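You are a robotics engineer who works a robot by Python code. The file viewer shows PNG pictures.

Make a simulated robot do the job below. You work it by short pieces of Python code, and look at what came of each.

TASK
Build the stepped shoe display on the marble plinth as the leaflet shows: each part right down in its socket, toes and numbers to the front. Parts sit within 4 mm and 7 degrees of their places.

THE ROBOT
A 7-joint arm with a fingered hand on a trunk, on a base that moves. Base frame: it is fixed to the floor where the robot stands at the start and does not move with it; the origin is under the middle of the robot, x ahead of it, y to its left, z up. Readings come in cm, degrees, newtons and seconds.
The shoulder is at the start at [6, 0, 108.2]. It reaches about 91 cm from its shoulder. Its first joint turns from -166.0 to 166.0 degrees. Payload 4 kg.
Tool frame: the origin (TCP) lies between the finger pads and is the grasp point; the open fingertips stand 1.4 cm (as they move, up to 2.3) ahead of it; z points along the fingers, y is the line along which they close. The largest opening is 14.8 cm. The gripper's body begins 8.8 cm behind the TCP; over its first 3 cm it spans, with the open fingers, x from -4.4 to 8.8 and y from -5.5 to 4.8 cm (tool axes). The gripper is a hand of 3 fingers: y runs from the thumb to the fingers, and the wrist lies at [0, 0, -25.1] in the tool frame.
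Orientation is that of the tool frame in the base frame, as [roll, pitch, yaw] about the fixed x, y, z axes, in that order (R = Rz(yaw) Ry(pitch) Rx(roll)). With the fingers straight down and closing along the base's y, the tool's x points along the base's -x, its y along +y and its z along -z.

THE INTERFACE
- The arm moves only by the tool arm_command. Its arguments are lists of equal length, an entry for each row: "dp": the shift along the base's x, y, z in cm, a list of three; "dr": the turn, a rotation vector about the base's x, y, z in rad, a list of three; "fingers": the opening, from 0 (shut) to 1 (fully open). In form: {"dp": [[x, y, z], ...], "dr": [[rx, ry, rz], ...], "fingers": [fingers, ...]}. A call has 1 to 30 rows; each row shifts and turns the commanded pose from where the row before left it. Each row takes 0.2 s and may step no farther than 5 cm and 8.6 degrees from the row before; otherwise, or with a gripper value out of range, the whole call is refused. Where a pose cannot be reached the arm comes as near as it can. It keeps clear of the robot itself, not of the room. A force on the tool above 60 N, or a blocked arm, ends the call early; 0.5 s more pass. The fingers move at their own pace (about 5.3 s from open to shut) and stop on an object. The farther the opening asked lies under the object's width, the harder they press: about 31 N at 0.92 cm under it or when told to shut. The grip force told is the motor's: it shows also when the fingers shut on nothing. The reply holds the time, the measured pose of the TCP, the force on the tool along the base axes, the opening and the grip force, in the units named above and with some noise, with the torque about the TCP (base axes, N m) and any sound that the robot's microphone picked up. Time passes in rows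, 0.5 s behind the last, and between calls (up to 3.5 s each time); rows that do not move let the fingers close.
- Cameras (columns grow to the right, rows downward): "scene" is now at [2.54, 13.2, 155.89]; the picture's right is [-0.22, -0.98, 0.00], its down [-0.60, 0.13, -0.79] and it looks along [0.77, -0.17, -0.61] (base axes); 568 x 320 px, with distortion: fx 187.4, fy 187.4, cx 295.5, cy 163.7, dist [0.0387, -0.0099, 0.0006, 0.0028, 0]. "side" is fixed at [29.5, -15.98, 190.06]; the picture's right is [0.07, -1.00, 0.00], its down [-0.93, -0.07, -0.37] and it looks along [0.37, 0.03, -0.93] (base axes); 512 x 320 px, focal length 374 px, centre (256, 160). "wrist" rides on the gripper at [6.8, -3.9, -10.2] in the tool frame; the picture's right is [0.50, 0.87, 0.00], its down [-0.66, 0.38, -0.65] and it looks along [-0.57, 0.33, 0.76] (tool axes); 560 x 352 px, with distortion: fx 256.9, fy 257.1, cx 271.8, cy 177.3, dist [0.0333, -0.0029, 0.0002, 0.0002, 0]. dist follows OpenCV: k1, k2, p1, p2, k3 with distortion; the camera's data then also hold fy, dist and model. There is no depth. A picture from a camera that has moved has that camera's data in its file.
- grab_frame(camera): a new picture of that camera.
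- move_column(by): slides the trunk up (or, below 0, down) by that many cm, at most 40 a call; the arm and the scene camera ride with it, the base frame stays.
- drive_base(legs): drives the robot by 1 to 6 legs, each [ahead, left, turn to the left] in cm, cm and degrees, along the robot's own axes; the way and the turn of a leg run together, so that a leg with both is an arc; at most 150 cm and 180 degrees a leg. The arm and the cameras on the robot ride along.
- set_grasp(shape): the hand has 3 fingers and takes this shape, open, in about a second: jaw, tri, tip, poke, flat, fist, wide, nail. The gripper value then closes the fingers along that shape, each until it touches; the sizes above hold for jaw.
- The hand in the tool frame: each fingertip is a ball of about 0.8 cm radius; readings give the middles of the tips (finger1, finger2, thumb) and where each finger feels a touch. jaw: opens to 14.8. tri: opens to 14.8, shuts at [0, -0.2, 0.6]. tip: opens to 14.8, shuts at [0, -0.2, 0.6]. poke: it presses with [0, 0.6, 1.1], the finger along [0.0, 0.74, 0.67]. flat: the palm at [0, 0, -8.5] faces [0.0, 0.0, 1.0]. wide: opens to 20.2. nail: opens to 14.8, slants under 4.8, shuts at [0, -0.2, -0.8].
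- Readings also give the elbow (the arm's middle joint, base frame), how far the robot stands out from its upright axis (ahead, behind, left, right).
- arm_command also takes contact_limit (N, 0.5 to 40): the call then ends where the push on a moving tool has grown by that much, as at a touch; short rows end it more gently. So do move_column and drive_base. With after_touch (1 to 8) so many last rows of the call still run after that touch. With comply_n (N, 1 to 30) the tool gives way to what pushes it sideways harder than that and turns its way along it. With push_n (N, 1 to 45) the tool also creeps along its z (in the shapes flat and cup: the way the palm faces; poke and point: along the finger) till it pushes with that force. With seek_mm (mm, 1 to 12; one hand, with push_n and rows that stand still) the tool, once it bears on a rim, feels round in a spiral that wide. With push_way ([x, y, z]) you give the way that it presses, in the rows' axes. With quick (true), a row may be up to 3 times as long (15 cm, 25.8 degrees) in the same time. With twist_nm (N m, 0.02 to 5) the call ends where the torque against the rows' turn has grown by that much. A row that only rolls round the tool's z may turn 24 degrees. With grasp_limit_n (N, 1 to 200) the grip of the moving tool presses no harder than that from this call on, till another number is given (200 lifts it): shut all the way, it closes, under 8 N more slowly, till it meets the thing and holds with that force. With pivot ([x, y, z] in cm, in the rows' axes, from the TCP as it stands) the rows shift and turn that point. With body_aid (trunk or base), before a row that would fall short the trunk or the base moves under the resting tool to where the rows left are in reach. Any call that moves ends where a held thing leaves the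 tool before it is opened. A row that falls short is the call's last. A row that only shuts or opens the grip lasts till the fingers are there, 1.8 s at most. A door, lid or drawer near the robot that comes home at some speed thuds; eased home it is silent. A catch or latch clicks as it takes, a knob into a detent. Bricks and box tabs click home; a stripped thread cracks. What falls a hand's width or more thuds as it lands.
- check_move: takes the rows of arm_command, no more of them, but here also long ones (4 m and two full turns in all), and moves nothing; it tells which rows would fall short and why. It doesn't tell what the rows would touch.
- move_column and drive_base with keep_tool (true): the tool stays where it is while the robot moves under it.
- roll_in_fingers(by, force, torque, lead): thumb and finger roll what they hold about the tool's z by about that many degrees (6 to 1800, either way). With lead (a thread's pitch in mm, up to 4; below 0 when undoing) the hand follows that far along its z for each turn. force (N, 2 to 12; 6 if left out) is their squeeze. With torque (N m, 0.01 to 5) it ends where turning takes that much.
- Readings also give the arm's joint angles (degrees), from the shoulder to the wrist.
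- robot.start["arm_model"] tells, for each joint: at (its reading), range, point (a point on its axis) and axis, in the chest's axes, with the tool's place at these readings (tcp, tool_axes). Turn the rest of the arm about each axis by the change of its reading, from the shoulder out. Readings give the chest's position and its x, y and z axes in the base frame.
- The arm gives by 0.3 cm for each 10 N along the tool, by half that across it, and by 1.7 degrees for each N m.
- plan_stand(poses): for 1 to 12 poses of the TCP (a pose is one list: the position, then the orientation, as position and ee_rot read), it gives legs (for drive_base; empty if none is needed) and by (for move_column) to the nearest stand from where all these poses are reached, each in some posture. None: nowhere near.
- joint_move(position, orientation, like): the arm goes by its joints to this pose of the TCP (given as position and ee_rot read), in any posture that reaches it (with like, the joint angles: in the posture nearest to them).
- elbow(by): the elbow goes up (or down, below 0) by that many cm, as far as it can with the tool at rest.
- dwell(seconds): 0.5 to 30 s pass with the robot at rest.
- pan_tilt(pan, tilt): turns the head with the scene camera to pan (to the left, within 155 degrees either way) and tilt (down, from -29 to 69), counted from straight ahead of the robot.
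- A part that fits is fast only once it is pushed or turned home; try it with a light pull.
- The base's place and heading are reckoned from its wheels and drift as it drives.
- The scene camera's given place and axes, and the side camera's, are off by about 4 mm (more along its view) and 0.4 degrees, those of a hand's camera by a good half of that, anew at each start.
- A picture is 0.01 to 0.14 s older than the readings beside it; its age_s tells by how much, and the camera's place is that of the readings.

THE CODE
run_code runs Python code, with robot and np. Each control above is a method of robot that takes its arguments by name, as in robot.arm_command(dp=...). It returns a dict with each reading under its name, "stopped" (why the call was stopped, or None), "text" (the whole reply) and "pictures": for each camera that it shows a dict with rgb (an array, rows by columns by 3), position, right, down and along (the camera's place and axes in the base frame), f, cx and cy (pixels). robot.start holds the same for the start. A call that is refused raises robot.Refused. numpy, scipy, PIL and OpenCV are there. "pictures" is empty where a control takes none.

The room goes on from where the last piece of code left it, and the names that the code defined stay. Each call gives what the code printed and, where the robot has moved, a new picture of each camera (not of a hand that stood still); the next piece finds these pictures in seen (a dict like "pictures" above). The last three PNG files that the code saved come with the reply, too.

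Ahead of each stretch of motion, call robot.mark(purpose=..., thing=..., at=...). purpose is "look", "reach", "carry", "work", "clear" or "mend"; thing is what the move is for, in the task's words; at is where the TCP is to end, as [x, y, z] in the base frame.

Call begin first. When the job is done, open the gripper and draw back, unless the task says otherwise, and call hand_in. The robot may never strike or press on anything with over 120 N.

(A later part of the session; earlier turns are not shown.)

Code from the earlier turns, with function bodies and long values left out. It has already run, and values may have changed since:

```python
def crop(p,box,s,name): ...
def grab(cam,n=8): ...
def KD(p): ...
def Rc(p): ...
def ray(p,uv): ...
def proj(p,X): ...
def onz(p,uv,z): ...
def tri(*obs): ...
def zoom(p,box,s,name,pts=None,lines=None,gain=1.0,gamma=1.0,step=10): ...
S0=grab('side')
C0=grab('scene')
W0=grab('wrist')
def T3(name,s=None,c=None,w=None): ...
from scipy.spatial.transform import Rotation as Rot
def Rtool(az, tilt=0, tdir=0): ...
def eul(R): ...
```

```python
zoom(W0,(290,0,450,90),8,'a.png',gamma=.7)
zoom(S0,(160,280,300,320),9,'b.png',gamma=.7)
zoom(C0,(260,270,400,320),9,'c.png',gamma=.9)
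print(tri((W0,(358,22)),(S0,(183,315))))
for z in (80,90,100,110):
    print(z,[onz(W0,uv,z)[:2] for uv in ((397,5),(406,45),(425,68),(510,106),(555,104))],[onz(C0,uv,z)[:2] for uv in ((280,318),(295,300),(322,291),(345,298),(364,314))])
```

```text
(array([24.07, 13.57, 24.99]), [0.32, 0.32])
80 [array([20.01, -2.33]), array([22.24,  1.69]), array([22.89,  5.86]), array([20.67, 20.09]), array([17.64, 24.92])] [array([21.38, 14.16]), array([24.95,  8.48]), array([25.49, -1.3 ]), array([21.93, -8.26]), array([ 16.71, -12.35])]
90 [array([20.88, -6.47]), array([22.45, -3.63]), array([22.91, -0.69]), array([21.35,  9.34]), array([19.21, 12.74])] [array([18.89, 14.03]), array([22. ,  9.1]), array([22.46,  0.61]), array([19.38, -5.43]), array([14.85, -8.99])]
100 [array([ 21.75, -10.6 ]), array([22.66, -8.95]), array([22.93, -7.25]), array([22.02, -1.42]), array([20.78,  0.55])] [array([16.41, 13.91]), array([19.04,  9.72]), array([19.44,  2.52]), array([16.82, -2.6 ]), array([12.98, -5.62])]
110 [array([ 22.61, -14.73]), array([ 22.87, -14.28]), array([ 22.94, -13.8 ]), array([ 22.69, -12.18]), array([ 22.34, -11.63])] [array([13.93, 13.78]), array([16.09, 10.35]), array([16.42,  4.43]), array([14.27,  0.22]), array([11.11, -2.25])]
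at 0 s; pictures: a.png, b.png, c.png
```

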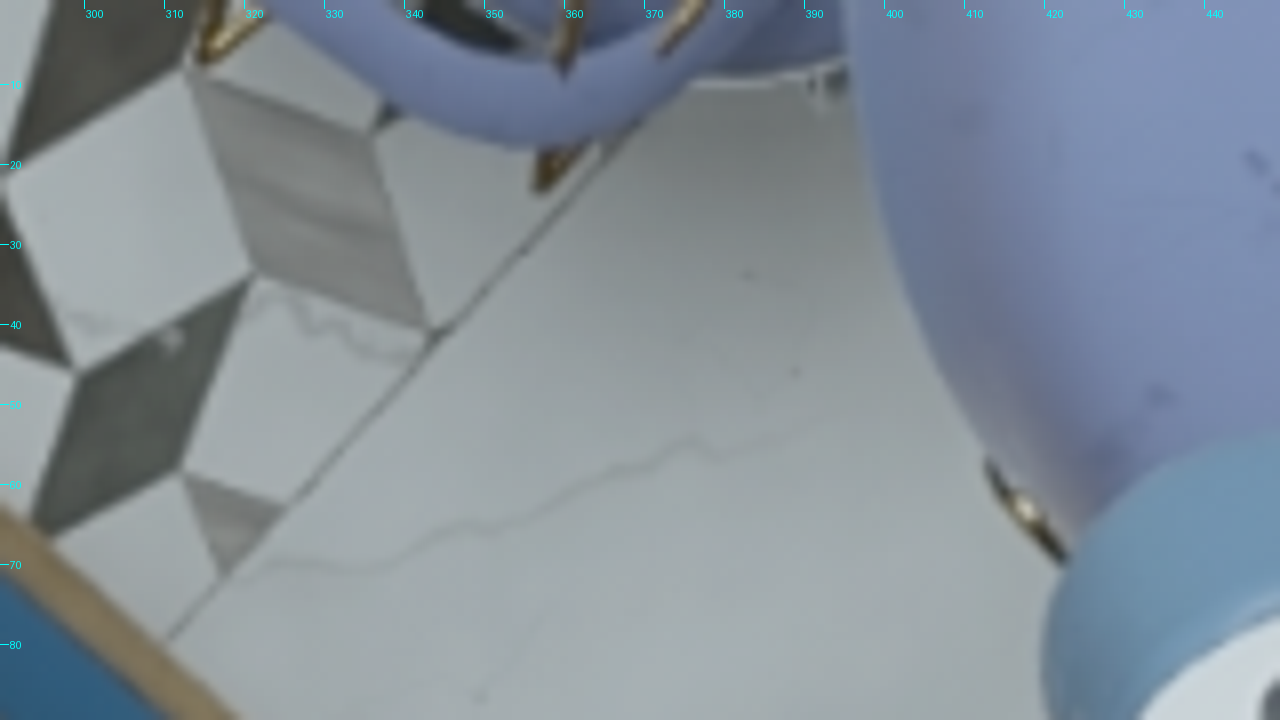

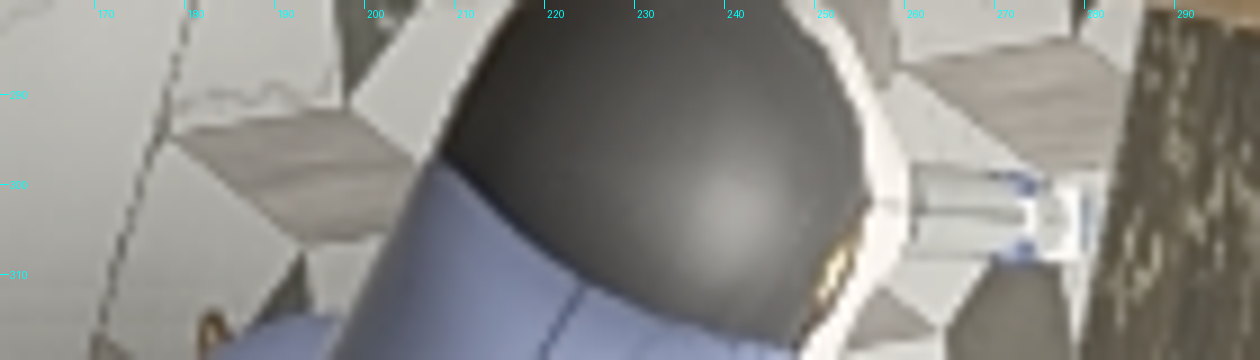

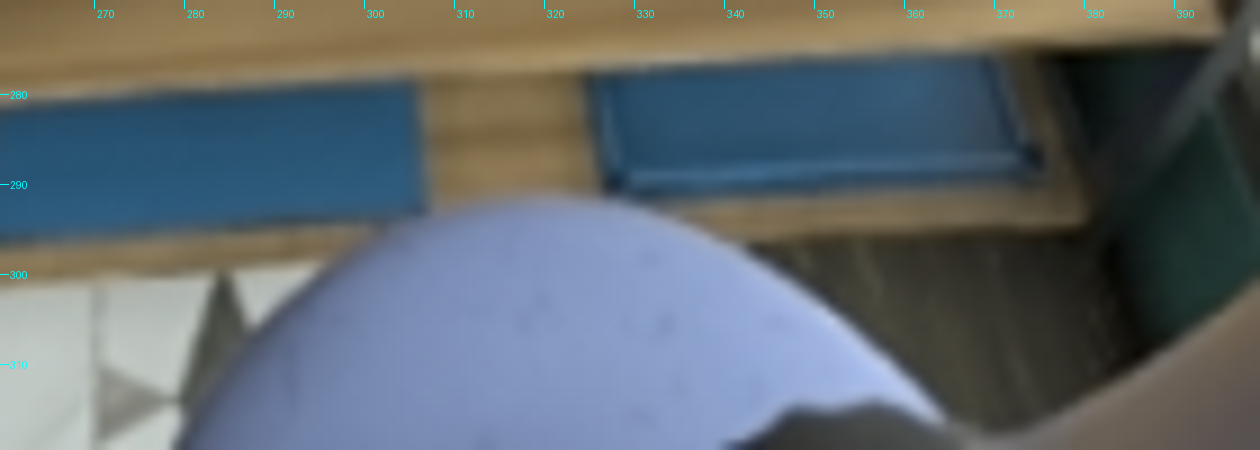

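```python
T3('low shelf FL',None,(251.5,301),(331,103))
T3('mid shelf FL',None,(243.5,281.5),(349,141))
T3('leaf TL',(288.7,57.3),(318.2,129.7))
T3('leaf TR',(446.5,91.2),(393.3,129))
T3('leaf BL',(271.5,145),(317.6,182.5),(139,239))
# wall shelf front edge: plane through side camera
o,d1=ray(S0,(215,0)); o,d2=ray(S0,(511,48)); n=np.cross(d1,d2)
for uv in ((212,76),(437,71)):
    c,d=ray(C0,uv); print('shelf',c+d*((o-c)@n)/(d@n))
for i,(hs,hc,ts,tc) in enumerate([((191,145),(278.6,185),(137.5,142),(243.6,193.5)),((200.6,113),(278.6,171.5),(149,111),(246.5,178.5)),((209.8,83),(277.8,160),(159,82.5),(249,166.5))]):
    T3('heel',hs,hc);T3('toe',ts,tc)
```

```text
low shelf FL [53.88 32.75  2.31] [0.07, 0.07]
mid shelf FL [52.85 32.63 35.85] [0.13, 0.13]
leaf TL [ 92.79 -20.05 106.4 ] [0.12, 0.12]
leaf TR [ 85.52 -61.86 105.69] [0.11, 0.11]
leaf BL [ 78.68 -17.43  79.43] [0.15, 0.34, 0.41]
shelf [ 84.07  27.31 138.46]
shelf [ 72.91 -61.07 137.95]
heel [72.98  6.61 87.79] [0.1, 0.1]
toe [74.72 24.66 83.64] [0.25, 0.25]
heel [83.91  5.07 87.72] [0.19, 0.19]
toe [85.6  22.91 84.15] [0.31, 0.31]
heel [95.3   3.76 87.27] [0.03, 0.03]
toe [96.27 21.34 84.33] [0.2, 0.2]
at 0 s; pictures: none, as the robot has not moved
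```

```python
def show(r,extra=()):
    global last
    last=r
    print(r['text'] if extra=='all' else {k:r.get(k) for k in r if k not in ('text','pictures','chest axes','stands out','head pan, tilt','trunk travel left (down, up)','shape','robot x, y, heading','chest position')})
robot.mark(purpose='reach',thing='short post',at=[51.5,-4.9,109.7])
r=robot.move_column(by=6); show(r,'all')
r=robot.drive_base(legs=[[21.7,7.5,0]]); show(r,'all')
```

```text
t: 1.3
position: [29.91, -12.39, 109.76]
ee_rot: [180.0, 0.0, 180.0]
force: [-0.4, -0.2, 0.9]
torque: [0.01, 0.01, 0.01]
finger_gap: 14.79
grasp_force: 0.1
shape: jaw
fingertips: [[7.1, 4.02, 0.62], [-7.04, 4.17, 0.66], [-0.05, -8.14, 0.63]]
joint angles: [7.5, -11.6, -17.7, 131.3, -4.0, 59.8, -112.8]
elbow: [2.38, -0.71, 147.8]
trunk travel left (down, up): [-57.7, 1.3]
robot x, y, heading: [0.4, -0.28, -0.0]
stands out: [38.1, 28.5, 32.2, 26.1]
chest position: [-0.05, -0.02, 114.1]
chest axes: [[1.0, 0.0, 0.0001], [0.0, 1.0, -0.0001], [-0.0001, 0.0001, 1.0]]
head pan, tilt: [-12.5, 37.7]
t: 3.4
position: [51.45, -5.32, 109.8]
ee_rot: [180.0, 0.0, 179.7]
force: [-0.3, 0.2, -0.3]
torque: [0.01, -0.01, 0.02]
finger_gap: 14.79
grasp_force: 0.1
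shape: jaw
fingertips: [[7.1, 4.02, 0.62], [-7.04, 4.17, 0.66], [-0.05, -8.14, 0.63]]
joint angles: [7.5, -11.6, -17.6, 131.2, -4.1, 59.9, -112.8]
elbow: [24.15, 6.4, 147.98]
trunk travel left (down, up): [-57.7, 1.3]
robot x, y, heading: [21.89, 6.91, -0.2]
stands out: [38.1, 35.4, 32.2, 31.3]
chest position: [21.53, 7.39, 114.21]
chest axes: [[1.0, -0.0049, 0.0006], [0.0049, 1.0, 0.0], [-0.0006, 0.0, 1.0]]
head pan, tilt: [-12.5, 37.7]
at 3 s; pictures: scene, wrist, side
```

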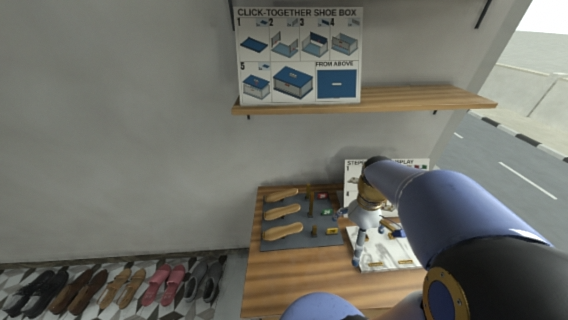

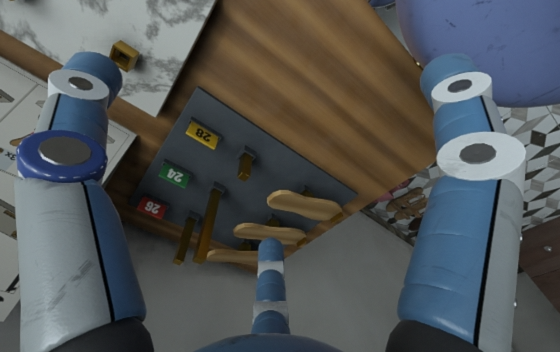

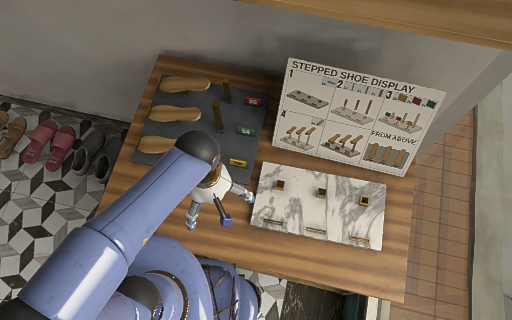

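```python
S1=grab('side');C1=grab('scene');W1=grab('wrist')
print({k:v for k,v in W1.items() if k!='rgb'})
print({k:v for k,v in grab('wrist',1).items() if k!='rgb'})
zoom(W1,(125,75,290,275),6.5,'a.png',gamma=.6)
zoom(W1,(95,25,215,135),9,'b.png',gamma=.7)
zoom(C1,(250,175,430,280),8,'c.png',gamma=.7)
print('shelf',tri((C0,(212,76)),(C1,(232,109))),tri((C0,(437,71)),(C1,(497,104))))
```

```text
{'position': array([ 44.64,  -9.32, 119.86]), 'right': array([-0.5 ,  0.87,  0.  ]), 'down': array([0.66, 0.38, 0.65]), 'along': array([ 0.57,  0.33, -0.76]), 'f': 256.9, 'cx': 271.8, 'cy': 177.3, 'fy': 257.1, 'dist': array([ 0.03, -0.  ,  0.  ,  0.  ,  0.  ]), 'model': 'radial', 'age_s': 0.052, 't': None}
{'position': array([ 44.64,  -9.32, 119.86]), 'right': array([-0.5 ,  0.87,  0.  ]), 'down': array([0.66, 0.38, 0.65]), 'along': array([ 0.57,  0.33, -0.76]), 'f': 256.9, 'cx': 271.8, 'cy': 177.3, 'fy': 257.1, 'dist': array([ 0.03, -0.  ,  0.  ,  0.  ,  0.  ]), 'model': 'radial', 'age_s': 0.052, 't': None}
shelf (array([ 89.7 ,  28.04, 137.36]), [0.25, 0.25]) (array([ 71.51, -59.5 , 138.15]), [0.18, 0.18])
at 3 s; pictures: a.png, b.png, c.png
```

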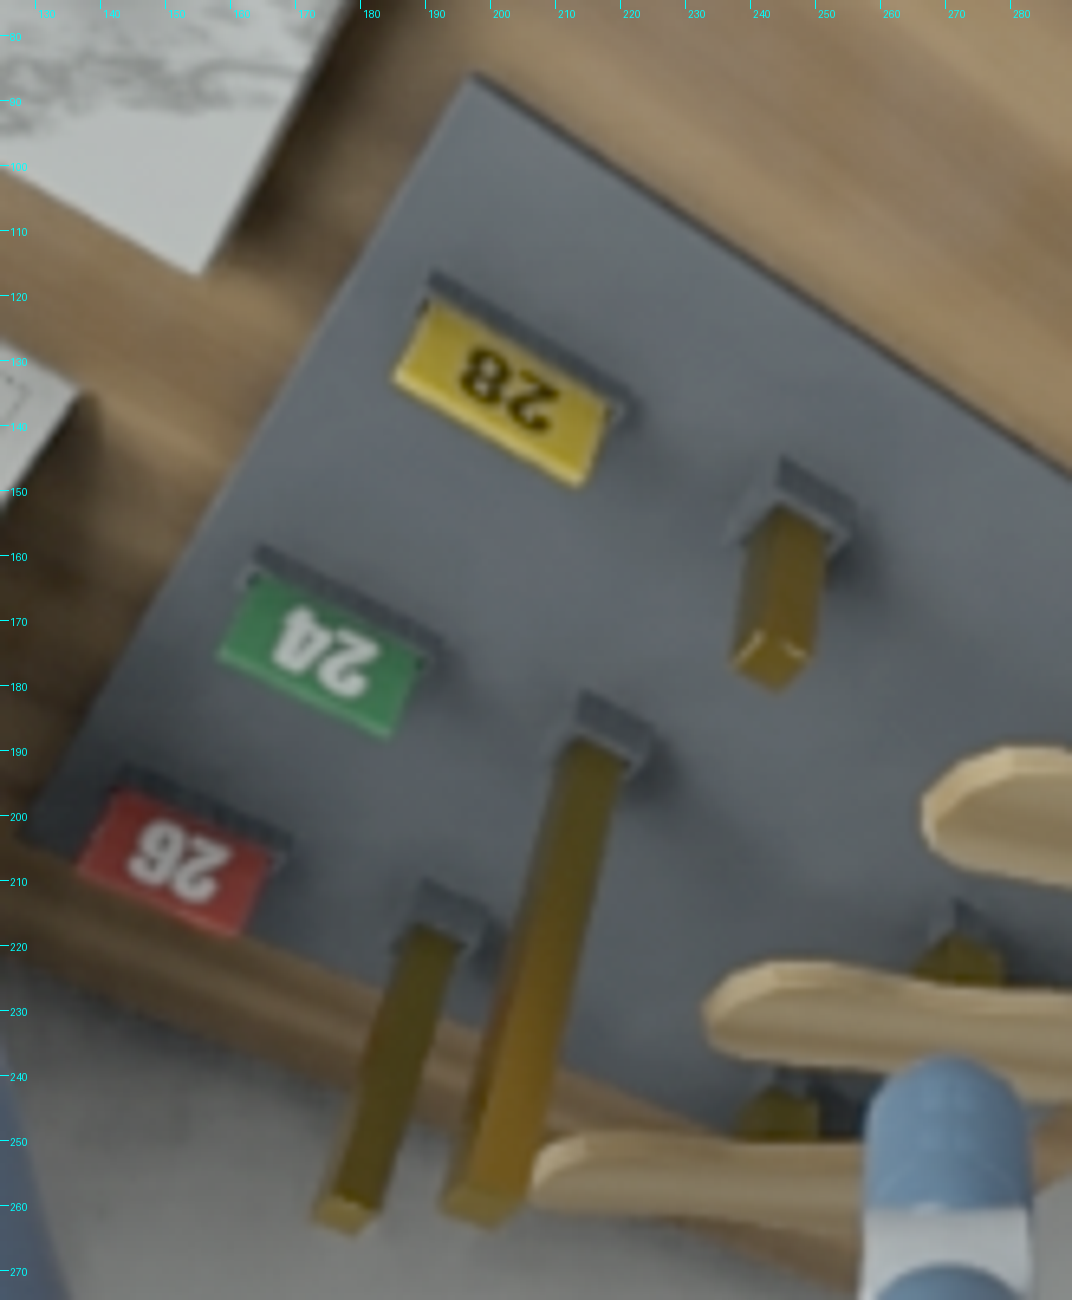

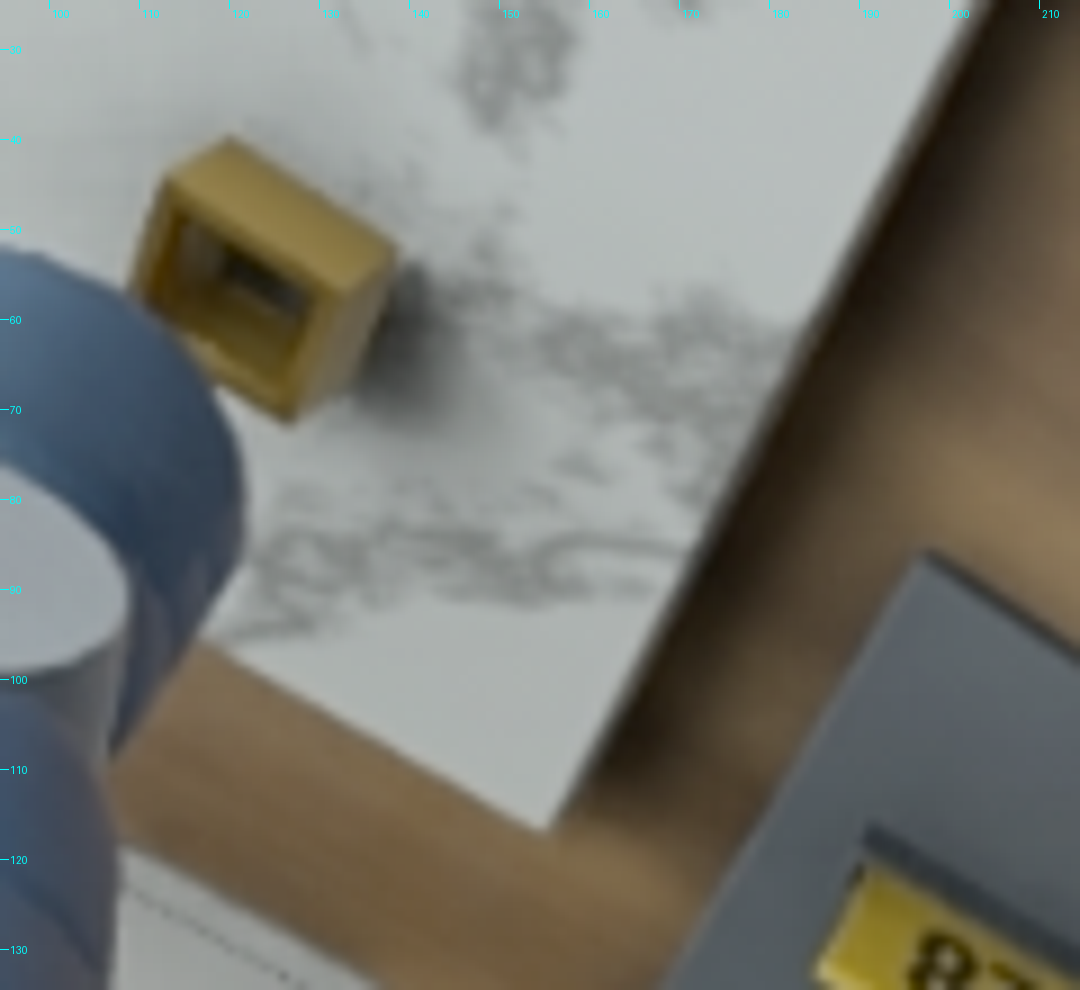

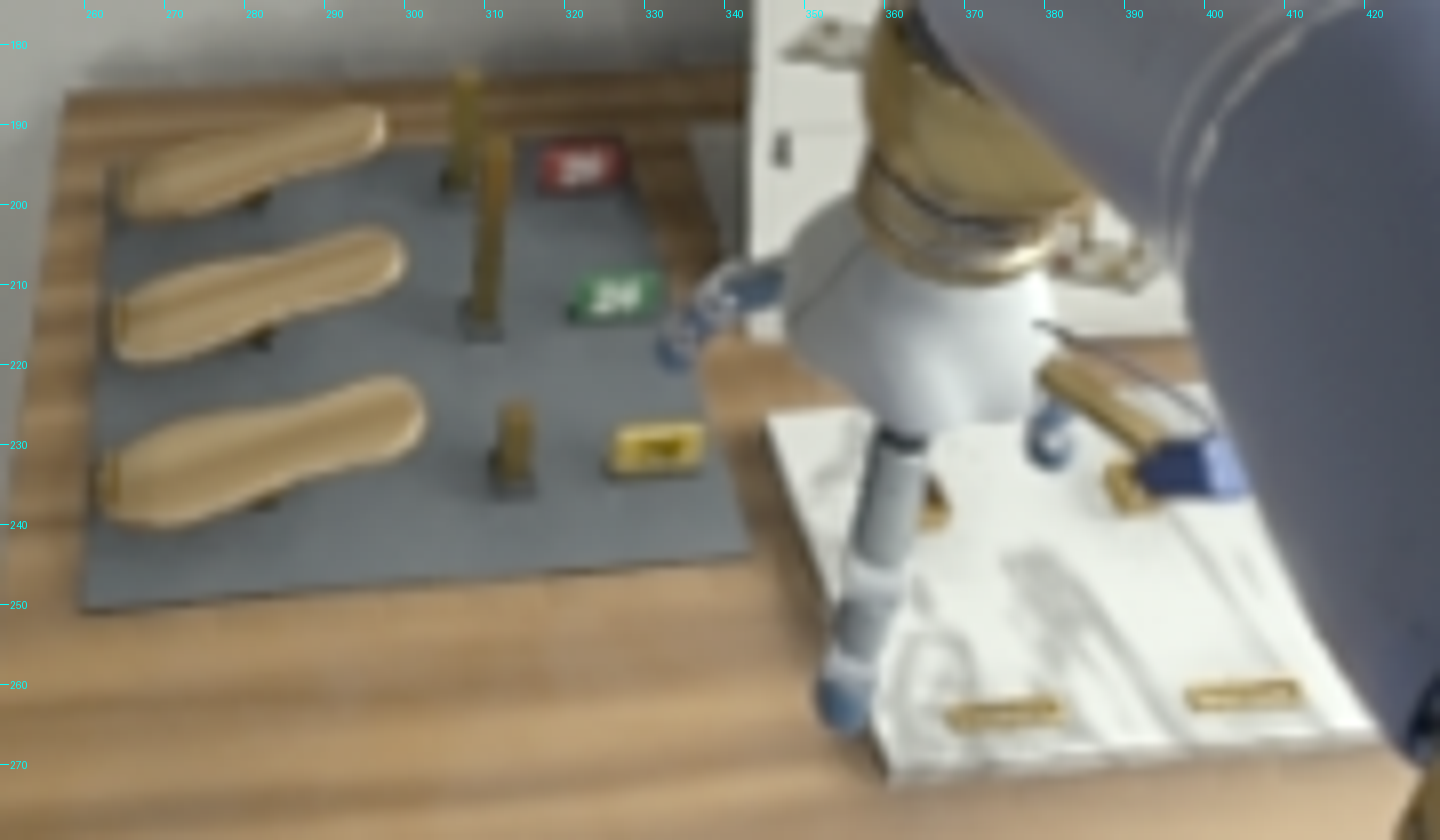

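```python
from scipy.optimize import least_squares
def Rz(a): return Rot.from_euler('z',a,degrees=True).as_matrix()
PR={ # name:(init,sigma)
'px':(59.8,9),'py':(-32.7,9),'pyaw':(-7.3,9),'pz':(81.1,9),'pa':(10,1),'pb':(19,1),'sa':(3,2),'pitch':(12.5,.5),'sh':(2.5,1),'sw':(1.3,.5),'ta':(-8.2,2),'th':(1,.5),'tlw':(3,.5),'tla':(.6,.3),
'mx':(84,9),'my':(5.6,9),'myaw':(-7.3,9),'mz':(79.6,9),'ma':(16.5,2),'mb':(19,2),'row':(11,.5),'r0':(0,1),'postb':(-6,3),'tagb':(-14.5,3),'tagw':(2.6,.5),'tagh':(4.6,1),'L0':(7.5,2),'L1':(20,2),'L2':(13.5,2),'hw':(1.2,.3),'hh':(1.4,.5),'pw':(.8,.2),
'dx':(0,.4),'dy':(0,.4),'dyaw':(0,.3)}
for c,s in (('wrist',.23),('scene',.4),('side',.4)):
    for i in range(3): PR[c+'r%d'%i]=(0,s); PR[c+'t%d'%i]=(0,s*(1.5 if i==2 else 1))
def PL(q,a,b,h=0): return np.array([q['px'],q['py'],q['pz']])+Rz(q['pyaw'])@np.array([a,b,h])
def MT(q,a,b,h=0): return np.array([q['mx'],q['my'],q['mz']])+Rz(q['myaw'])@np.array([a,b,h])
SG={'F':-1,'B':1,'L':1,'R':-1,'C':0}
def PT(q,n):
    k=n.split('_'); 
    if k[0]=='free': return np.array([q[n+'x'],q[n+'y'],q[n+'z']])
    if k[0]=='pl': return PL(q,SG[k[1][0]]*q['pa'],SG[k[1][1]]*q['pb'])
    if k[0]=='mat': return MT(q,SG[k[1][0]]*q['ma'],SG[k[1][1]]*q['mb'])
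    i=int(k[1]); c=k[2] if len(k)>2 else 'CC'; sa,sb=SG[c[0]],SG[c[1]]; top=0 if c.endswith('b') else 1
    if k[0]=='sock': return PL(q,q['sa']+sa*q['sw'],(1-i)*q['pitch']+sb*q['sw'],q['sh']*top)
    if k[0]=='slot': return PL(q,q['ta']+sa*q['tla'],(1-i)*q['pitch']+sb*q['tlw'],q['th']*top)
    a=q['r0']+(i-1)*q['row']
    if k[0]=='post': return MT(q,a+sa*q['pw'],q['postb']+sb*q['pw'],q['L%d'%i])
    if k[0]=='hold': return MT(q,a+sa*q['hw'],q['postb']+sb*q['hw'],q['hh']*top)
    if k[0]=='tag': return MT(q,a,q['tagb']+sb*q['tagw'],q['tagh'])
VIEWS={}
def addview(name,p,cam,obs,pre=False,sig=.4):
    VIEWS[name]=dict(p=p,cam=cam,obs=obs,pre=pre,sig=sig)
    if cam!='side':
        for i in range(3): PR[name+'r%d'%i]=(0,.06); PR[name+'t%d'%i]=(0,.05)
def corr(p,cam,q=None,name=None,pre=False):
    q=q or Q; R=Rc(p).T; U,_,V=np.linalg.svd(R); R=U@V; o=np.array(p['position'],float)
    rv=np.array([q[cam+'r%d'%i]+q.get(str(name)+'r%d'%i,0) for i in range(3)]); t=np.array([q[cam+'t%d'%i]+q.get(str(name)+'t%d'%i,0) for i in range(3)])
    o=o+R@t; R=R@Rot.from_rotvec(np.radians(rv)).as_matrix()
    if pre or cam=='side':
        Z=Rz(q['dyaw']); o=Z@o+[q['dx'],q['dy'],0]; R=Z@R
    p=dict(p); p['position']=o; p['right'],p['down'],p['along']=R.T; return p
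Q={}
def solve(verbose=True):
    global Q
    names=list(PR); x0=np.array([PR[n][0] for n in names],float); sg=np.array([PR[n][1] for n in names])
    def res(x,pr=False):
        q=dict(zip(names,x)); out=[(x-x0)/sg]; cache={}
        for vn,v in VIEWS.items():
            p=corr(v['p'],v['cam'],q,vn,v['pre']); ks=list(v['obs'])
            for k in ks:
                if k not in cache: cache[k]=PT(q,k)
            e=proj(p,[cache[k] for k in ks])-np.array([v['obs'][k] for k in ks])
            if pr: print(vn,'rms %.2f'%np.sqrt((e**2).mean()),{k:tuple(np.round(ee,1).tolist()) for k,ee in zip(ks,e) if np.abs(ee).max()>2*v['sig']})
            out.append(e.ravel()/v['sig'])
        return np.concatenate(out)
    s=least_squares(res,np.array([Q.get(n,PR[n][0]) for n in names],float),loss='soft_l1',f_scale=1.5,x_scale=np.minimum(sg,1))
    Q=dict(zip(names,s.x)); sd=np.sqrt(np.diag(np.linalg.inv(s.jac.T@s.jac)))
    res(s.x,True)
    if verbose: print(', '.join('%s %.2f(%.2f)'%(n,Q[n],d) for n,d in zip(names,sd) if not any(n.startswith(v) for v in VIEWS) and not n.startswith('free')))
addview('S0',S0,'side',{'pl_BL':(262.4,161),'pl_FL':(249.6,223.7),'pl_BR':(385.8,183.8),'pl_FR':(380.5,250),'mat_FR':(248.3,184.1),'mat_FL':(131,160.6),'mat_BL':(161.3,73.6),'mat_BR':(268.6,93.2),
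 'sock_0':(279.8,183.8),'sock_1':(321.5,191.8),'sock_2':(364,200),'slot_0':(272.7,221.3),'slot_1':(315.5,230),'slot_2':(359.1,238.7),'post_0':(209.5,151.7),'post_1':(215,102.8),'post_2':(225.4,80),
 'tag_0_CL':(229.1,158.3),'tag_0_CR':(246,161.3),'tag_1_CL':(237.2,126.5),'tag_1_CR':(253.6,129.4),'tag_2_CL':(244.6,96.3),'tag_2_CR':(260.5,99.1)})
addview('C0',C0,'scene',{'pl_BL':(317.5,188.4),'pl_FL':(325.6,220),'mat_FR':(314.6,201.4),'mat_FL':(241,205.8),'sock_0':(332.8,194.3),'post_0':(288.8,185.3),'tag_0_CL':(300.2,188.2),'tag_0_CR':(310.3,187.9),'tag_1_CL':(298.2,174.8),'tag_1_CR':(307.6,174.6)},pre=True,sig=.5)
addview('W0',W0,'wrist',{'pl_BL':(154.6,233.4),'pl_FL':(202,172.5),'mat_FR':(188.4,212.3),'mat_FL':(325.3,275),'sock_0_BR':(119.2,210.8),'sock_0_BL':(132.9,216.3),'sock_0_FRb':(129.2,194),'sock_0_FLb':(143,200.2),'post_0':(225.4,279.5),'post_2':(172,339.8),'tag_0_CL':(202.4,258),'tag_0_CR':(178.5,249.2),'tag_1_CL':(178.4,279.6),'tag_1_CR':(156.4,272),'tag_2_CL':(158.8,298.5),'slot_0_FRb':(141.5,148.6),'slot_0_FLb':(177.3,167.2),'slot_0_BL':(173.4,174.6),'slot_0_BR':(137,156.5)},pre=True)
addview('W1',W1,'wrist',{'pl_BL':(154.9,117.4),'mat_FR':(196.6,86.8),'sock_0_FR':(112.6,44.2),'sock_0_FL':(131.4,57.2),'sock_0_BL':(126.4,71.7),'sock_0_FRb':(119.7,39.4),'sock_0_FLb':(138.8,52.2),
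 'tag_0_CR':(185,132.4),'tag_0_CL':(213.9,149),'tag_1_CR':(157.8,175.1),'tag_1_CL':(184.2,187.8),'tag_2_CR':(136.3,207.8),'tag_2_CL':(161,218.3),'post_0':(243,176),'post_1':(199.2,259.8),'post_2':(177.8,261.3),'hold_0_FRb':(244.8,144.6),'hold_1_FRb':(214,180.3),'hold_2_FRb':(189.7,209.6)})
addview('C1',C1,'scene',{'mat_FL':(259,250.4),'mat_FR':(343.3,243.2),'pl_BL':(345,226.2),'pl_FL':(360.7,270.8),'post_0':(314,226),'post_1':(311.6,193),'post_2':(307.5,184.3),'slot_0':(375.2,263.2),'slot_1':(405,261)},sig=.5)
solve()
for n in ('post_0','post_1','post_2','sock_0','sock_1','sock_2','tag_2'): print(n,PT(Q,n))
```

```text
S0 rms 0.17 {}
C0 rms 0.30 {}
W0 rms 0.27 {'mat_FR': (-0.1, 0.9)}
W1 rms 0.27 {}
C1 rms 0.23 {}
px 58.80(0.31), py -33.07(0.31), pyaw -7.51(0.24), pz 81.97(0.48), pa 10.01(0.08), pb 18.96(0.14), sa 3.07(0.07), pitch 12.51(0.09), sh 2.16(0.07), sw 1.18(0.02), ta -8.20(0.11), th 0.96(0.20), tlw 2.81(0.04), tla 0.45(0.10), mx 82.75(0.43), my 4.90(0.30), myaw -7.89(0.22), mz 80.39(0.51), ma 16.44(0.15), mb 18.89(0.15), row 10.99(0.09), r0 0.01(0.10), postb -6.01(0.09), tagb -14.50(0.12), tagw 2.56(0.03), tagh 4.39(0.12), L0 7.01(0.14), L1 17.05(0.18), L2 12.11(0.15), hw 1.13(0.08), hh 1.40(0.50), pw 0.80(0.20), dx -0.03(0.20), dy -0.33(0.18), dyaw 0.04(0.12), wristr0 0.08(0.16), wristt0 0.05(0.21), wristr1 0.10(0.17), wristt1 0.01(0.22), wristr2 0.01(0.17), wristt2 0.04(0.30), scener0 -0.14(0.23), scenet0 0.20(0.37), scener1 0.26(0.25), scenet1 0.05(0.34), scener2 -0.25(0.22), scenet2 0.07(0.39), sider0 -0.33(0.21), sidet0 -0.03(0.32), sider1 0.16(0.19), sidet1 -0.10(0.35), sider2 0.32(0.21), sidet2 -0.10(0.42)
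post_0 [71.05  0.45 87.4 ]
post_1 [81.93 -1.06 97.44]
post_2 [92.81 -2.57 92.5 ]
sock_0 [ 63.48 -21.07  84.13]
sock_1 [ 61.85 -33.47  84.13]
sock_2 [ 60.21 -45.87  84.13]
tag_2 [ 91.64 -10.97  84.78]
at 3 s; pictures: none, as the robot has not moved
```

```python
from scipy.spatial.transform import Slerp
def pose(r=None):
    r=r or last; return np.array(r['position'],float),Rot.from_euler('xyz',r['ee_rot'],degrees=True).as_matrix()
def plan(wps,R1=None,n=None,blend=4,vmax=3.5,rspan=(0,1),start=None,wmax=7.5):
    p0,R0=start or pose(); pts=[p0]+[np.array(w,float) for w in wps]; path=[pts[0]]
    for i in range(1,len(pts)-1):
        a,b,c=pts[i-1:i+2]; bl=blend[i-1] if hasattr(blend,'__len__') else blend
        la=np.linalg.norm(a-b); lc=np.linalg.norm(c-b)
        A=b+(a-b)/la*min(bl,la*(.9 if i==1 else .5)); C=b+(c-b)/lc*min(bl,lc*(.9 if i==len(pts)-2 else .5))
        path+=[(1-t)**2*A+2*t*(1-t)*b+t*t*C for t in np.linspace(0,1,15)]
    path.append(pts[-1]); path=np.array(path); s=np.r_[0,np.cumsum(np.linalg.norm(np.diff(path,axis=0),axis=1)+1e-9)]
    rv=np.zeros(3) if R1 is None else Rot.from_matrix(R1@R0.T).as_rotvec()
    n=n or 2
    while True:
        t=np.linspace(0,1,n+1); u=.5-.5*np.cos(np.pi*t)
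        Pp=np.array([np.interp(u*s[-1],s,path[:,k]) for k in range(3)]).T
        w=np.clip((u-rspan[0])/(rspan[1]-rspan[0]),0,1)
        dp=np.diff(Pp,axis=0); dr=np.outer(np.diff(w),rv)
        if np.linalg.norm(dp,axis=1).max()<=vmax and np.degrees(np.linalg.norm(dr,axis=1).max())<=wmax: break
        n+=1
    return dp,dr,Pp
FG=1.0
def go(wps,R1=None,f=None,n=None,blend=4,vmax=3.5,rspan=(0,1),chk=True,fstart=0,wmax=7.5,**kw):
    global FG
    dp,dr,Pp=plan(wps,R1,n,blend,vmax,rspan,wmax=wmax); f=FG if f is None else f
    assert len(dp)<=30,len(dp)
    fs=[FG if i<fstart else f for i in range(len(dp))]
    if chk:
        t=robot.check_move(dp=dp.tolist(),dr=dr.tolist(),fingers=fs)['text']
        if not t.startswith('every row'): raise RuntimeError(t)
    r=robot.arm_command(dp=dp.tolist(),dr=dr.tolist(),fingers=fs,**kw); FG=f; show(r); return r
def grip(f,n=1,**kw):
    global FG
    r=robot.arm_command(dp=[[0,0,0]]*n,dr=[[0,0,0]]*n,fingers=[f]*n,**kw); FG=f; show(r); return r
tgt=PT(Q,'post_0')+[0,0.2,3.6]
robot.mark(purpose='reach',thing='short post',at=[71.05,0.65,85.0])
go([[68,0,101],tgt],Rtool(82.1),f=4.2/14.8,n=19,blend=8)
```

```text
{'stopped': None, 't': 7.7, 'position': [71.15, 0.71, 90.93], 'ee_rot': [-179.8, 0.2, 172.2], 'force': [-0.4, 0.1, 0.8], 'torque': [-0.01, 0.03, 0.03], 'finger_gap': 4.14, 'grasp_force': 0.0, 'fingertips': [[2.47, 1.41, 0.61], [-2.43, 1.4, 0.57], [-0.03, -2.91, 0.62]], 'joint angles': [1.7, 34.4, -8.3, 109.8, 7.7, 36.1, -97.2], 'elbow': [49.54, 5.98, 140.16], "joints allow a turn about the tool's z of": [310.0, -130.0]}
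at 8 s; pictures: scene, wrist, side
```

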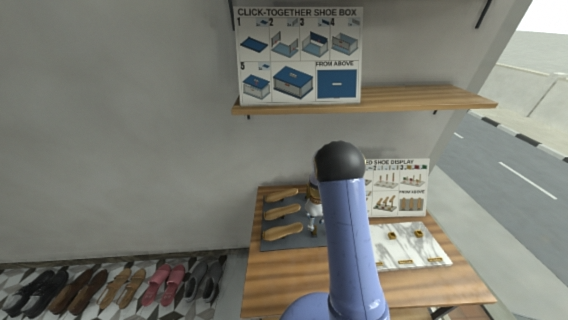

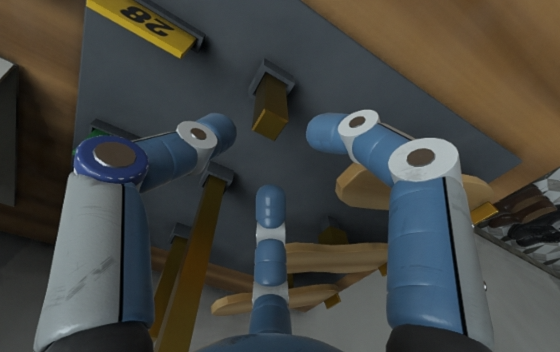

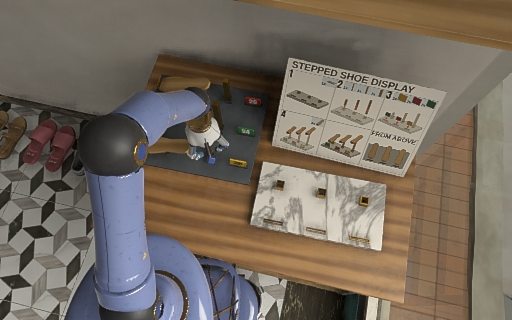

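```python
W2=grab('wrist');C2=grab('scene');S2=grab('side'); r2=last
zoom(W2,(160,20,350,200),7,'a.png',gamma=.55)
zoom(W2,(200,140,530,330),4.5,'b.png',gamma=.6)
zoom(C2,(355,150,465,280),9,'c.png',gamma=.9)
p,R=pose()
print('cam in tool',R.T@(W2['position']-p),R.T@Rc(W2).T)
def fingerpt(W,uv,azf,off,r=None):
    p,R=pose(r); o,d=ray(W,uv); o=R.T@(o-p); d=R.T@d
    e=np.array([np.cos(np.radians(azf)),np.sin(np.radians(azf)),0]); n=np.cross([0,0,1],e); n*=np.sign(n@o)
    X=o+d*(off-o@n)/(d@n); return np.array([X@e,X[2]])
print([fingerpt(W2,uv,30,off) for uv,off in (((420.5,157.5),1.0),((358.5,121.5),.9),((325,133),0))])
print([fingerpt(W2,uv,-90,off) for uv,off in (((115,155),1.0),((197,133.5),.9),((217,132),0))])
print(proj(W2,[p+R@np.array(f) for f in last['fingertips']]))
```

```text
cam in tool [  6.96  -4.02 -10.24] [[ 0.5  -0.65 -0.57]
 [ 0.87  0.38  0.33]
 [-0.   -0.65  0.76]]
[array([ 5.48, -4.27]), array([ 4.48, -1.09]), array([2.98, 0.59])]
[array([ 5.69, -4.28]), array([ 3.89, -1.49]), array([3.06, 0.62])]
[[322.18 133.79]
 [271.65 196.08]
 [219.61 133.8 ]]
at 8 s; pictures: a.png, b.png, c.png
```

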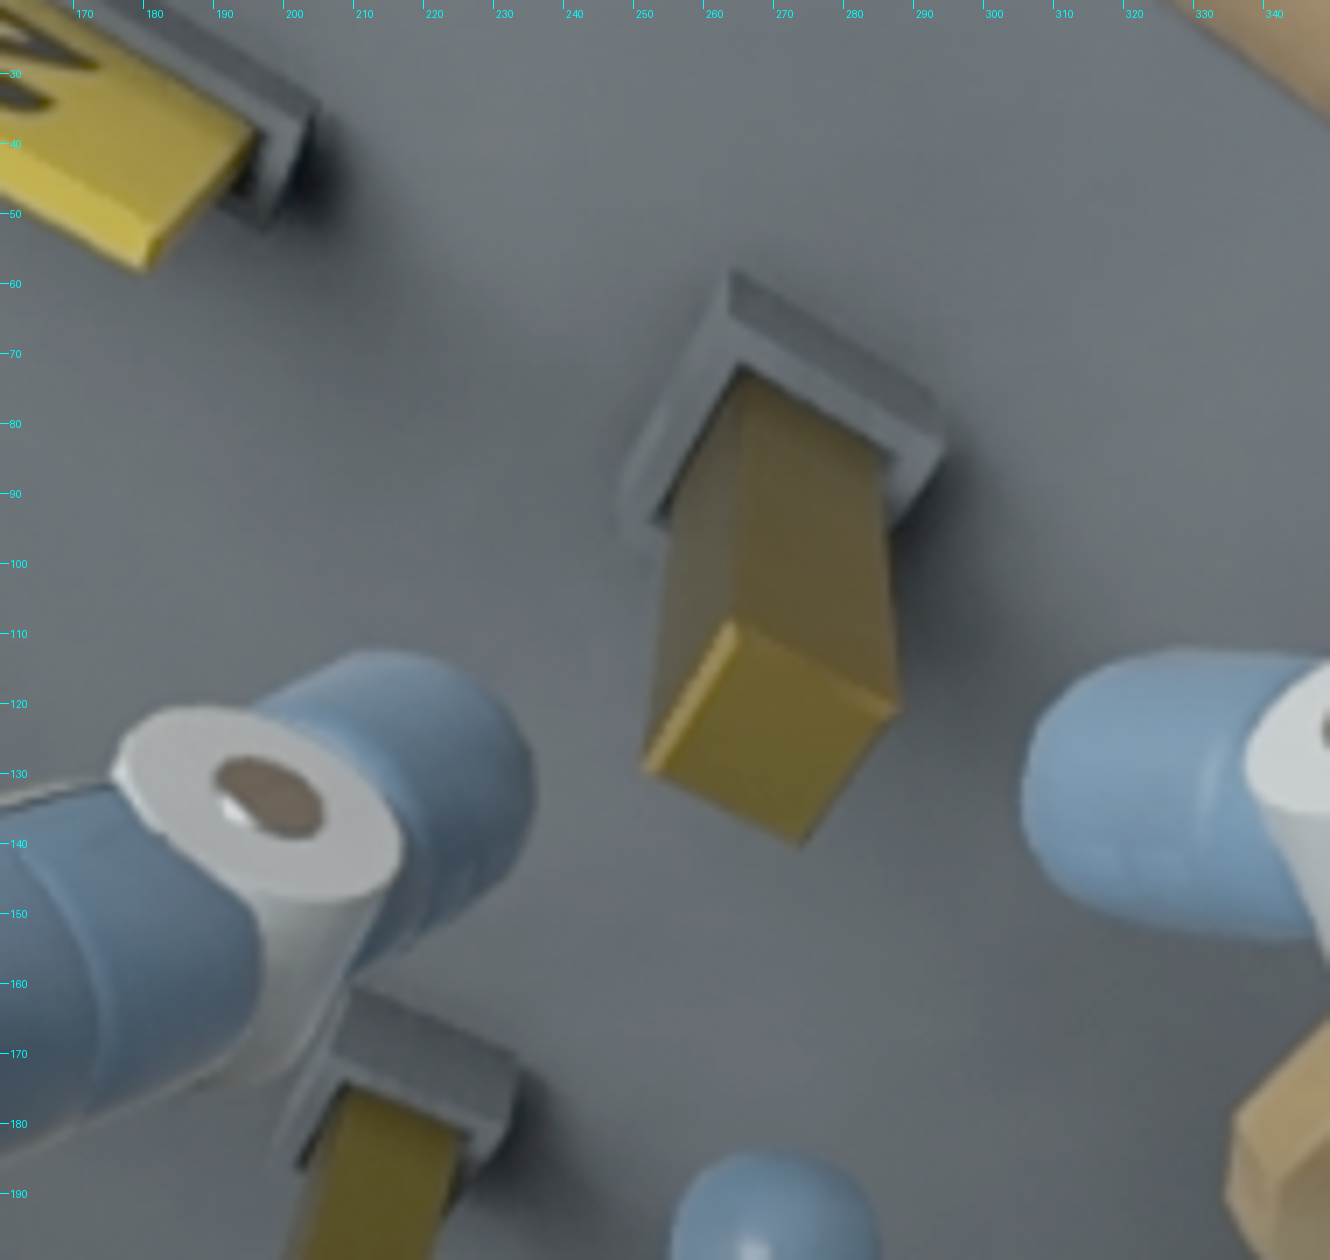

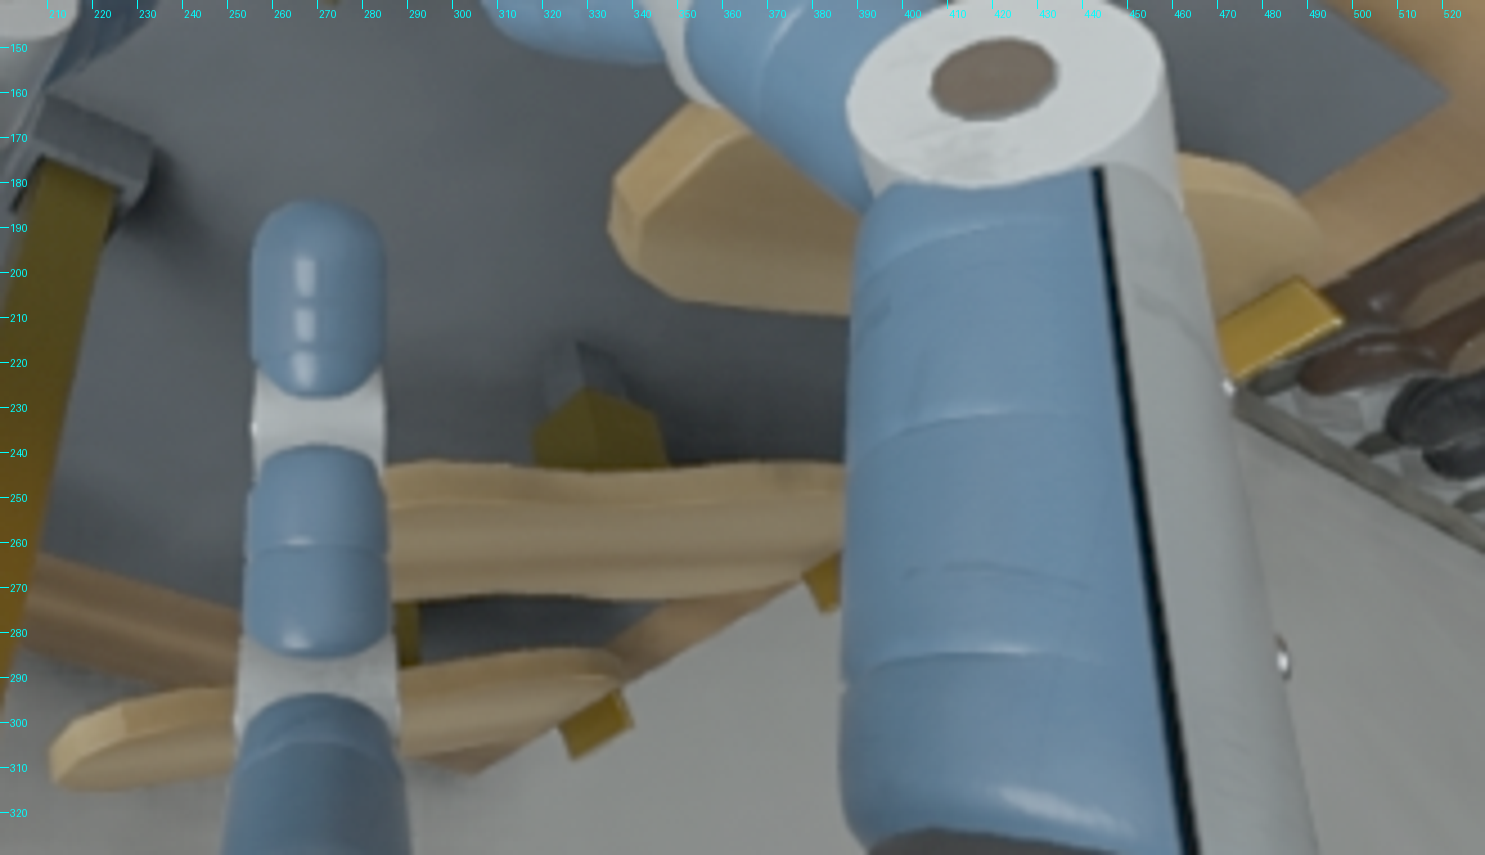

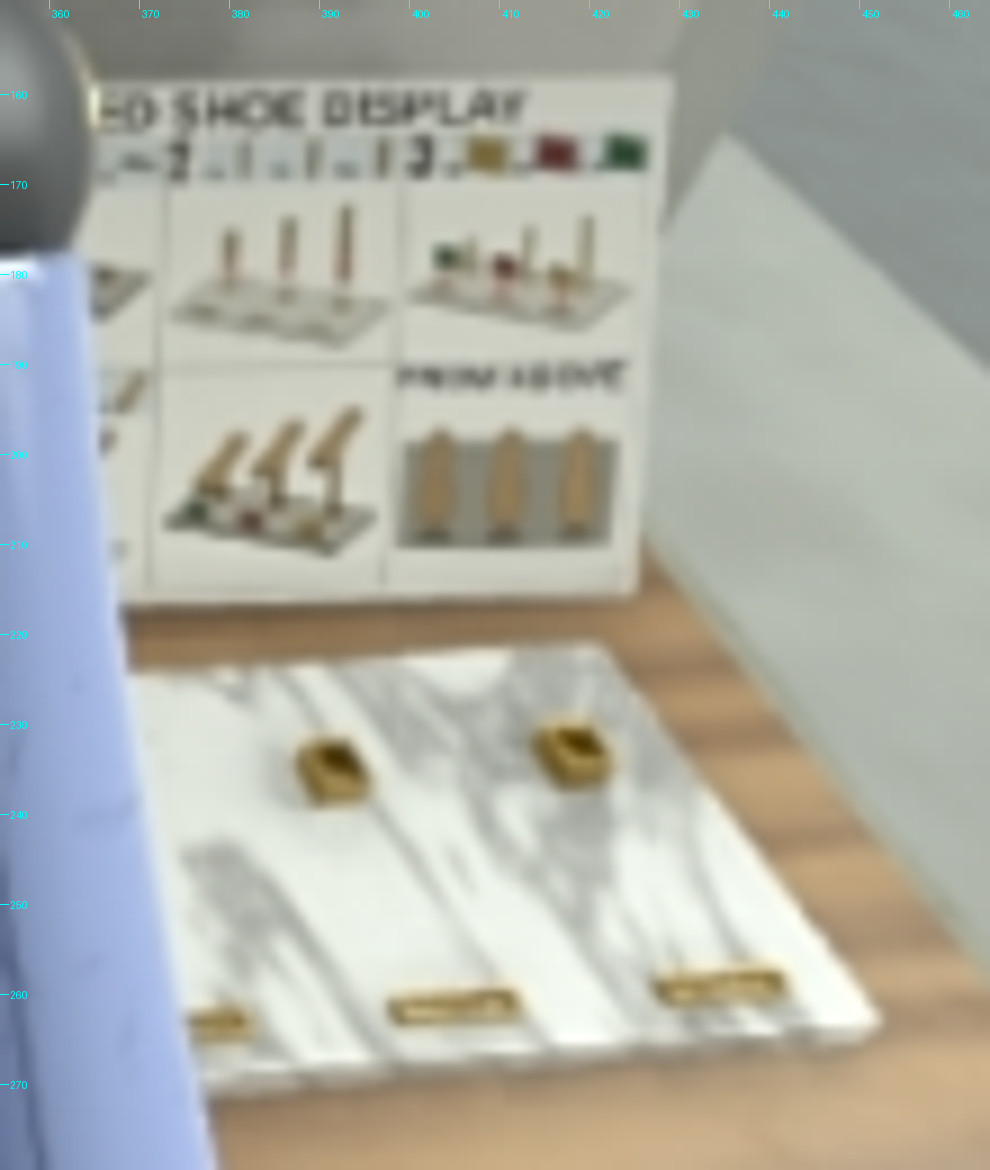

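```python
print(seen['wrist']['position'],W2['position'],last['position'])
zoom(W2,(0,0,130,160),7,'a.png',gamma=.55)
PR['pw']=(.72,.2)
addview('W2',W2,'wrist',{'post_0_FL':(288.8,120.8),'post_0_BL':(274,141),'post_0_BR':(250.6,129.5),'post_0_FR':(264.2,108.5),'hold_0_FR':(263.3,64.8),'hold_0_FL':(294.8,83.3),'hold_0_FRb':(263.8,57.5),'hold_1_FRb':(209.7,160),'hold_1_FLb':(233.8,170.4),'tag_0_CL':(180.8,55.6),'mat_FL':(521.5,161)})
addview('C2',C2,'scene',{'pl_BR':(421.5,220.7),'pl_FR':(452.5,263),'sock_1':(392.2,234),'sock_2':(418.8,232.2),'slot_1':(405.1,261),'slot_2':(434.8,258.7),'mat_FL':(259,250.4)},sig=.5)
solve()
for n in ('post_0','post_1','post_2','sock_0','sock_1','sock_2','tag_2'): print(n,PT(Q,n))
print(proj(corr(W2,'wrist',name='W2'),[PT(Q,'pl_BL')]))
print(proj(corr(W2,'wrist'),[p+R@np.array(f) for f in last['fingertips']]))
```

```text
[ 63.68  -2.29 101.16] [ 63.68  -2.29 101.16] [71.15, 0.71, 90.93]
S0 rms 0.19 {}
C0 rms 0.31 {}
W0 rms 0.36 {'mat_FR': (-0.2, 1.4)}
W1 rms 0.28 {}
C1 rms 0.22 {}
W2 rms 0.28 {}
C2 rms 0.23 {}
px 58.63(0.26), py -32.78(0.24), pyaw -7.52(0.20), pz 82.52(0.34), pa 9.92(0.06), pb 18.81(0.09), sa 3.05(0.06), pitch 12.42(0.07), sh 2.14(0.07), sw 1.17(0.02), ta -8.09(0.09), th 0.87(0.17), tlw 2.78(0.03), tla 0.48(0.09), mx 82.30(0.30), my 4.83(0.25), myaw -7.93(0.18), mz 81.11(0.32), ma 16.25(0.10), mb 18.70(0.08), row 10.91(0.06), r0 0.07(0.08), postb -5.86(0.06), tagb -14.35(0.08), tagw 2.52(0.02), tagh 4.18(0.06), L0 6.77(0.07), L1 16.70(0.09), L2 11.83(0.10), hw 1.28(0.02), hh 1.59(0.09), pw 0.80(0.01), dx 0.19(0.16), dy -0.21(0.16), dyaw -0.02(0.11), wristr0 0.03(0.10), wristt0 0.10(0.21), wristr1 0.13(0.12), wristt1 0.09(0.22), wristr2 -0.09(0.15), wristt2 -0.05(0.29), scener0 -0.13(0.22), scenet0 0.35(0.38), scener1 0.27(0.23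), scenet1 0.08(0.33), scener2 -0.20(0.19), scenet2 0.42(0.38), sider0 -0.43(0.20), sidet0 -0.14(0.33), sider1 0.15(0.18), sidet1 -0.04(0.35), sider2 0.27(0.19), sidet2 0.19(0.36)
post_0 [70.75  0.52 87.88]
post_1 [81.56 -0.99 97.81]
post_2 [92.36 -2.49 92.94]
sock_0 [ 63.28 -20.87  84.66]
sock_1 [ 61.65 -33.18  84.66]
sock_2 [ 60.03 -45.49  84.66]
tag_2 [ 91.19 -10.89  85.29]
[[  9.84 -16.78]]
[[319.35 132.43]
 [269.35 194.68]
 [217.23 132.23]]
at 8 s; pictures: a.png
```

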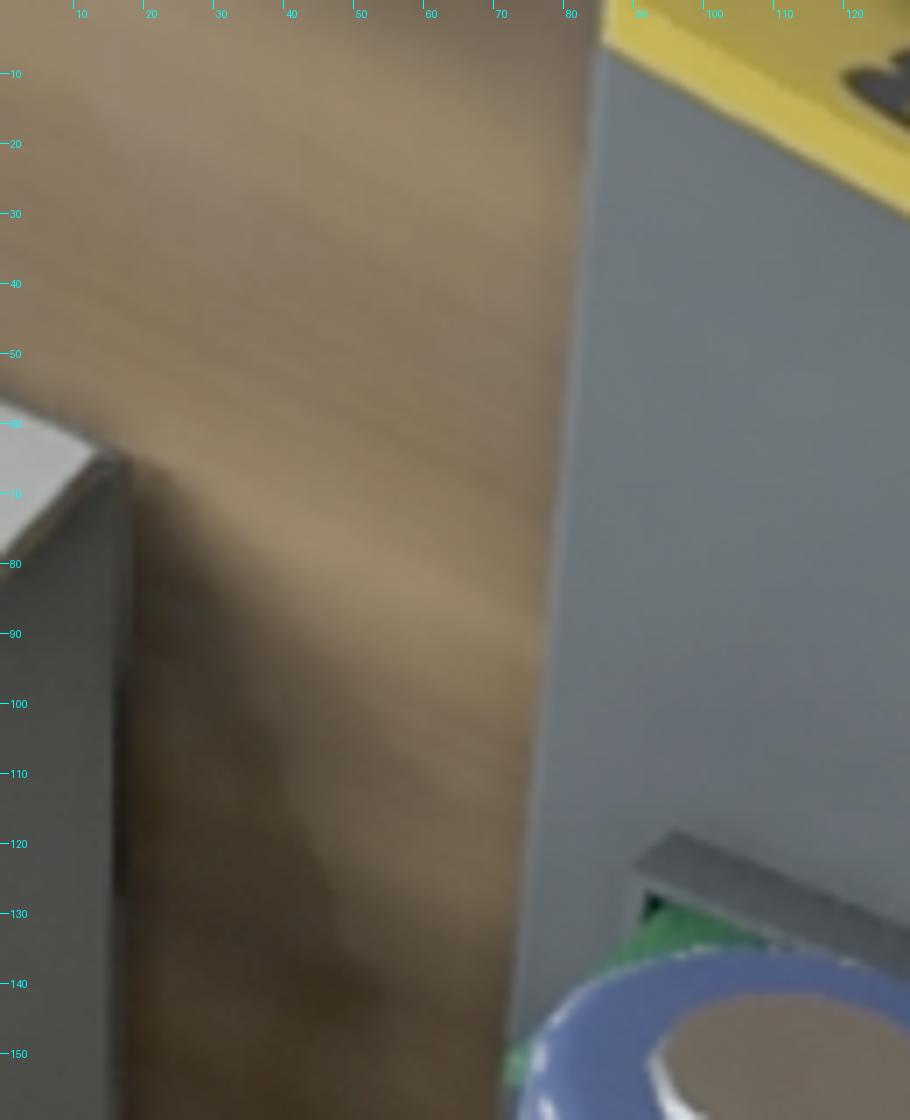

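```python
robot.mark(purpose='reach',thing='short post',at=[70.85,0.72,85.6])
go([[70.85,0.72,85.6]],Rtool(82.1),f=3.2/14.8,n=6)
W3=grab('wrist'); r3=last
zoom(W3,(190,70,350,230),8,'a.png',gamma=.55)
p,R=pose(); print('cam in tool',R.T@(W3['position']-p))
```

```text
{'stopped': None, 't': 9.2, 'position': [70.84, 0.64, 85.45], 'ee_rot': [-179.9, -0.4, 172.1], 'force': [1.2, 0.8, 0.7], 'torque': [0.02, -0.01, 0.02], 'finger_gap': 3.13, 'grasp_force': 0.0, 'fingertips': [[2.09, 1.13, 0.61], [-2.08, 1.1, 0.52], [-0.07, -2.39, 0.59]], 'joint angles': [3.2, 41.5, -6.4, 109.6, 8.4, 29.7, -97.9], 'elbow': [52.6, 5.21, 137.17], "joints allow a turn about the tool's z of": [310.0, -130.0]}
cam in tool [  6.83  -4.1  -10.09]
at 9 s; pictures: scene, wrist, side, a.png
```

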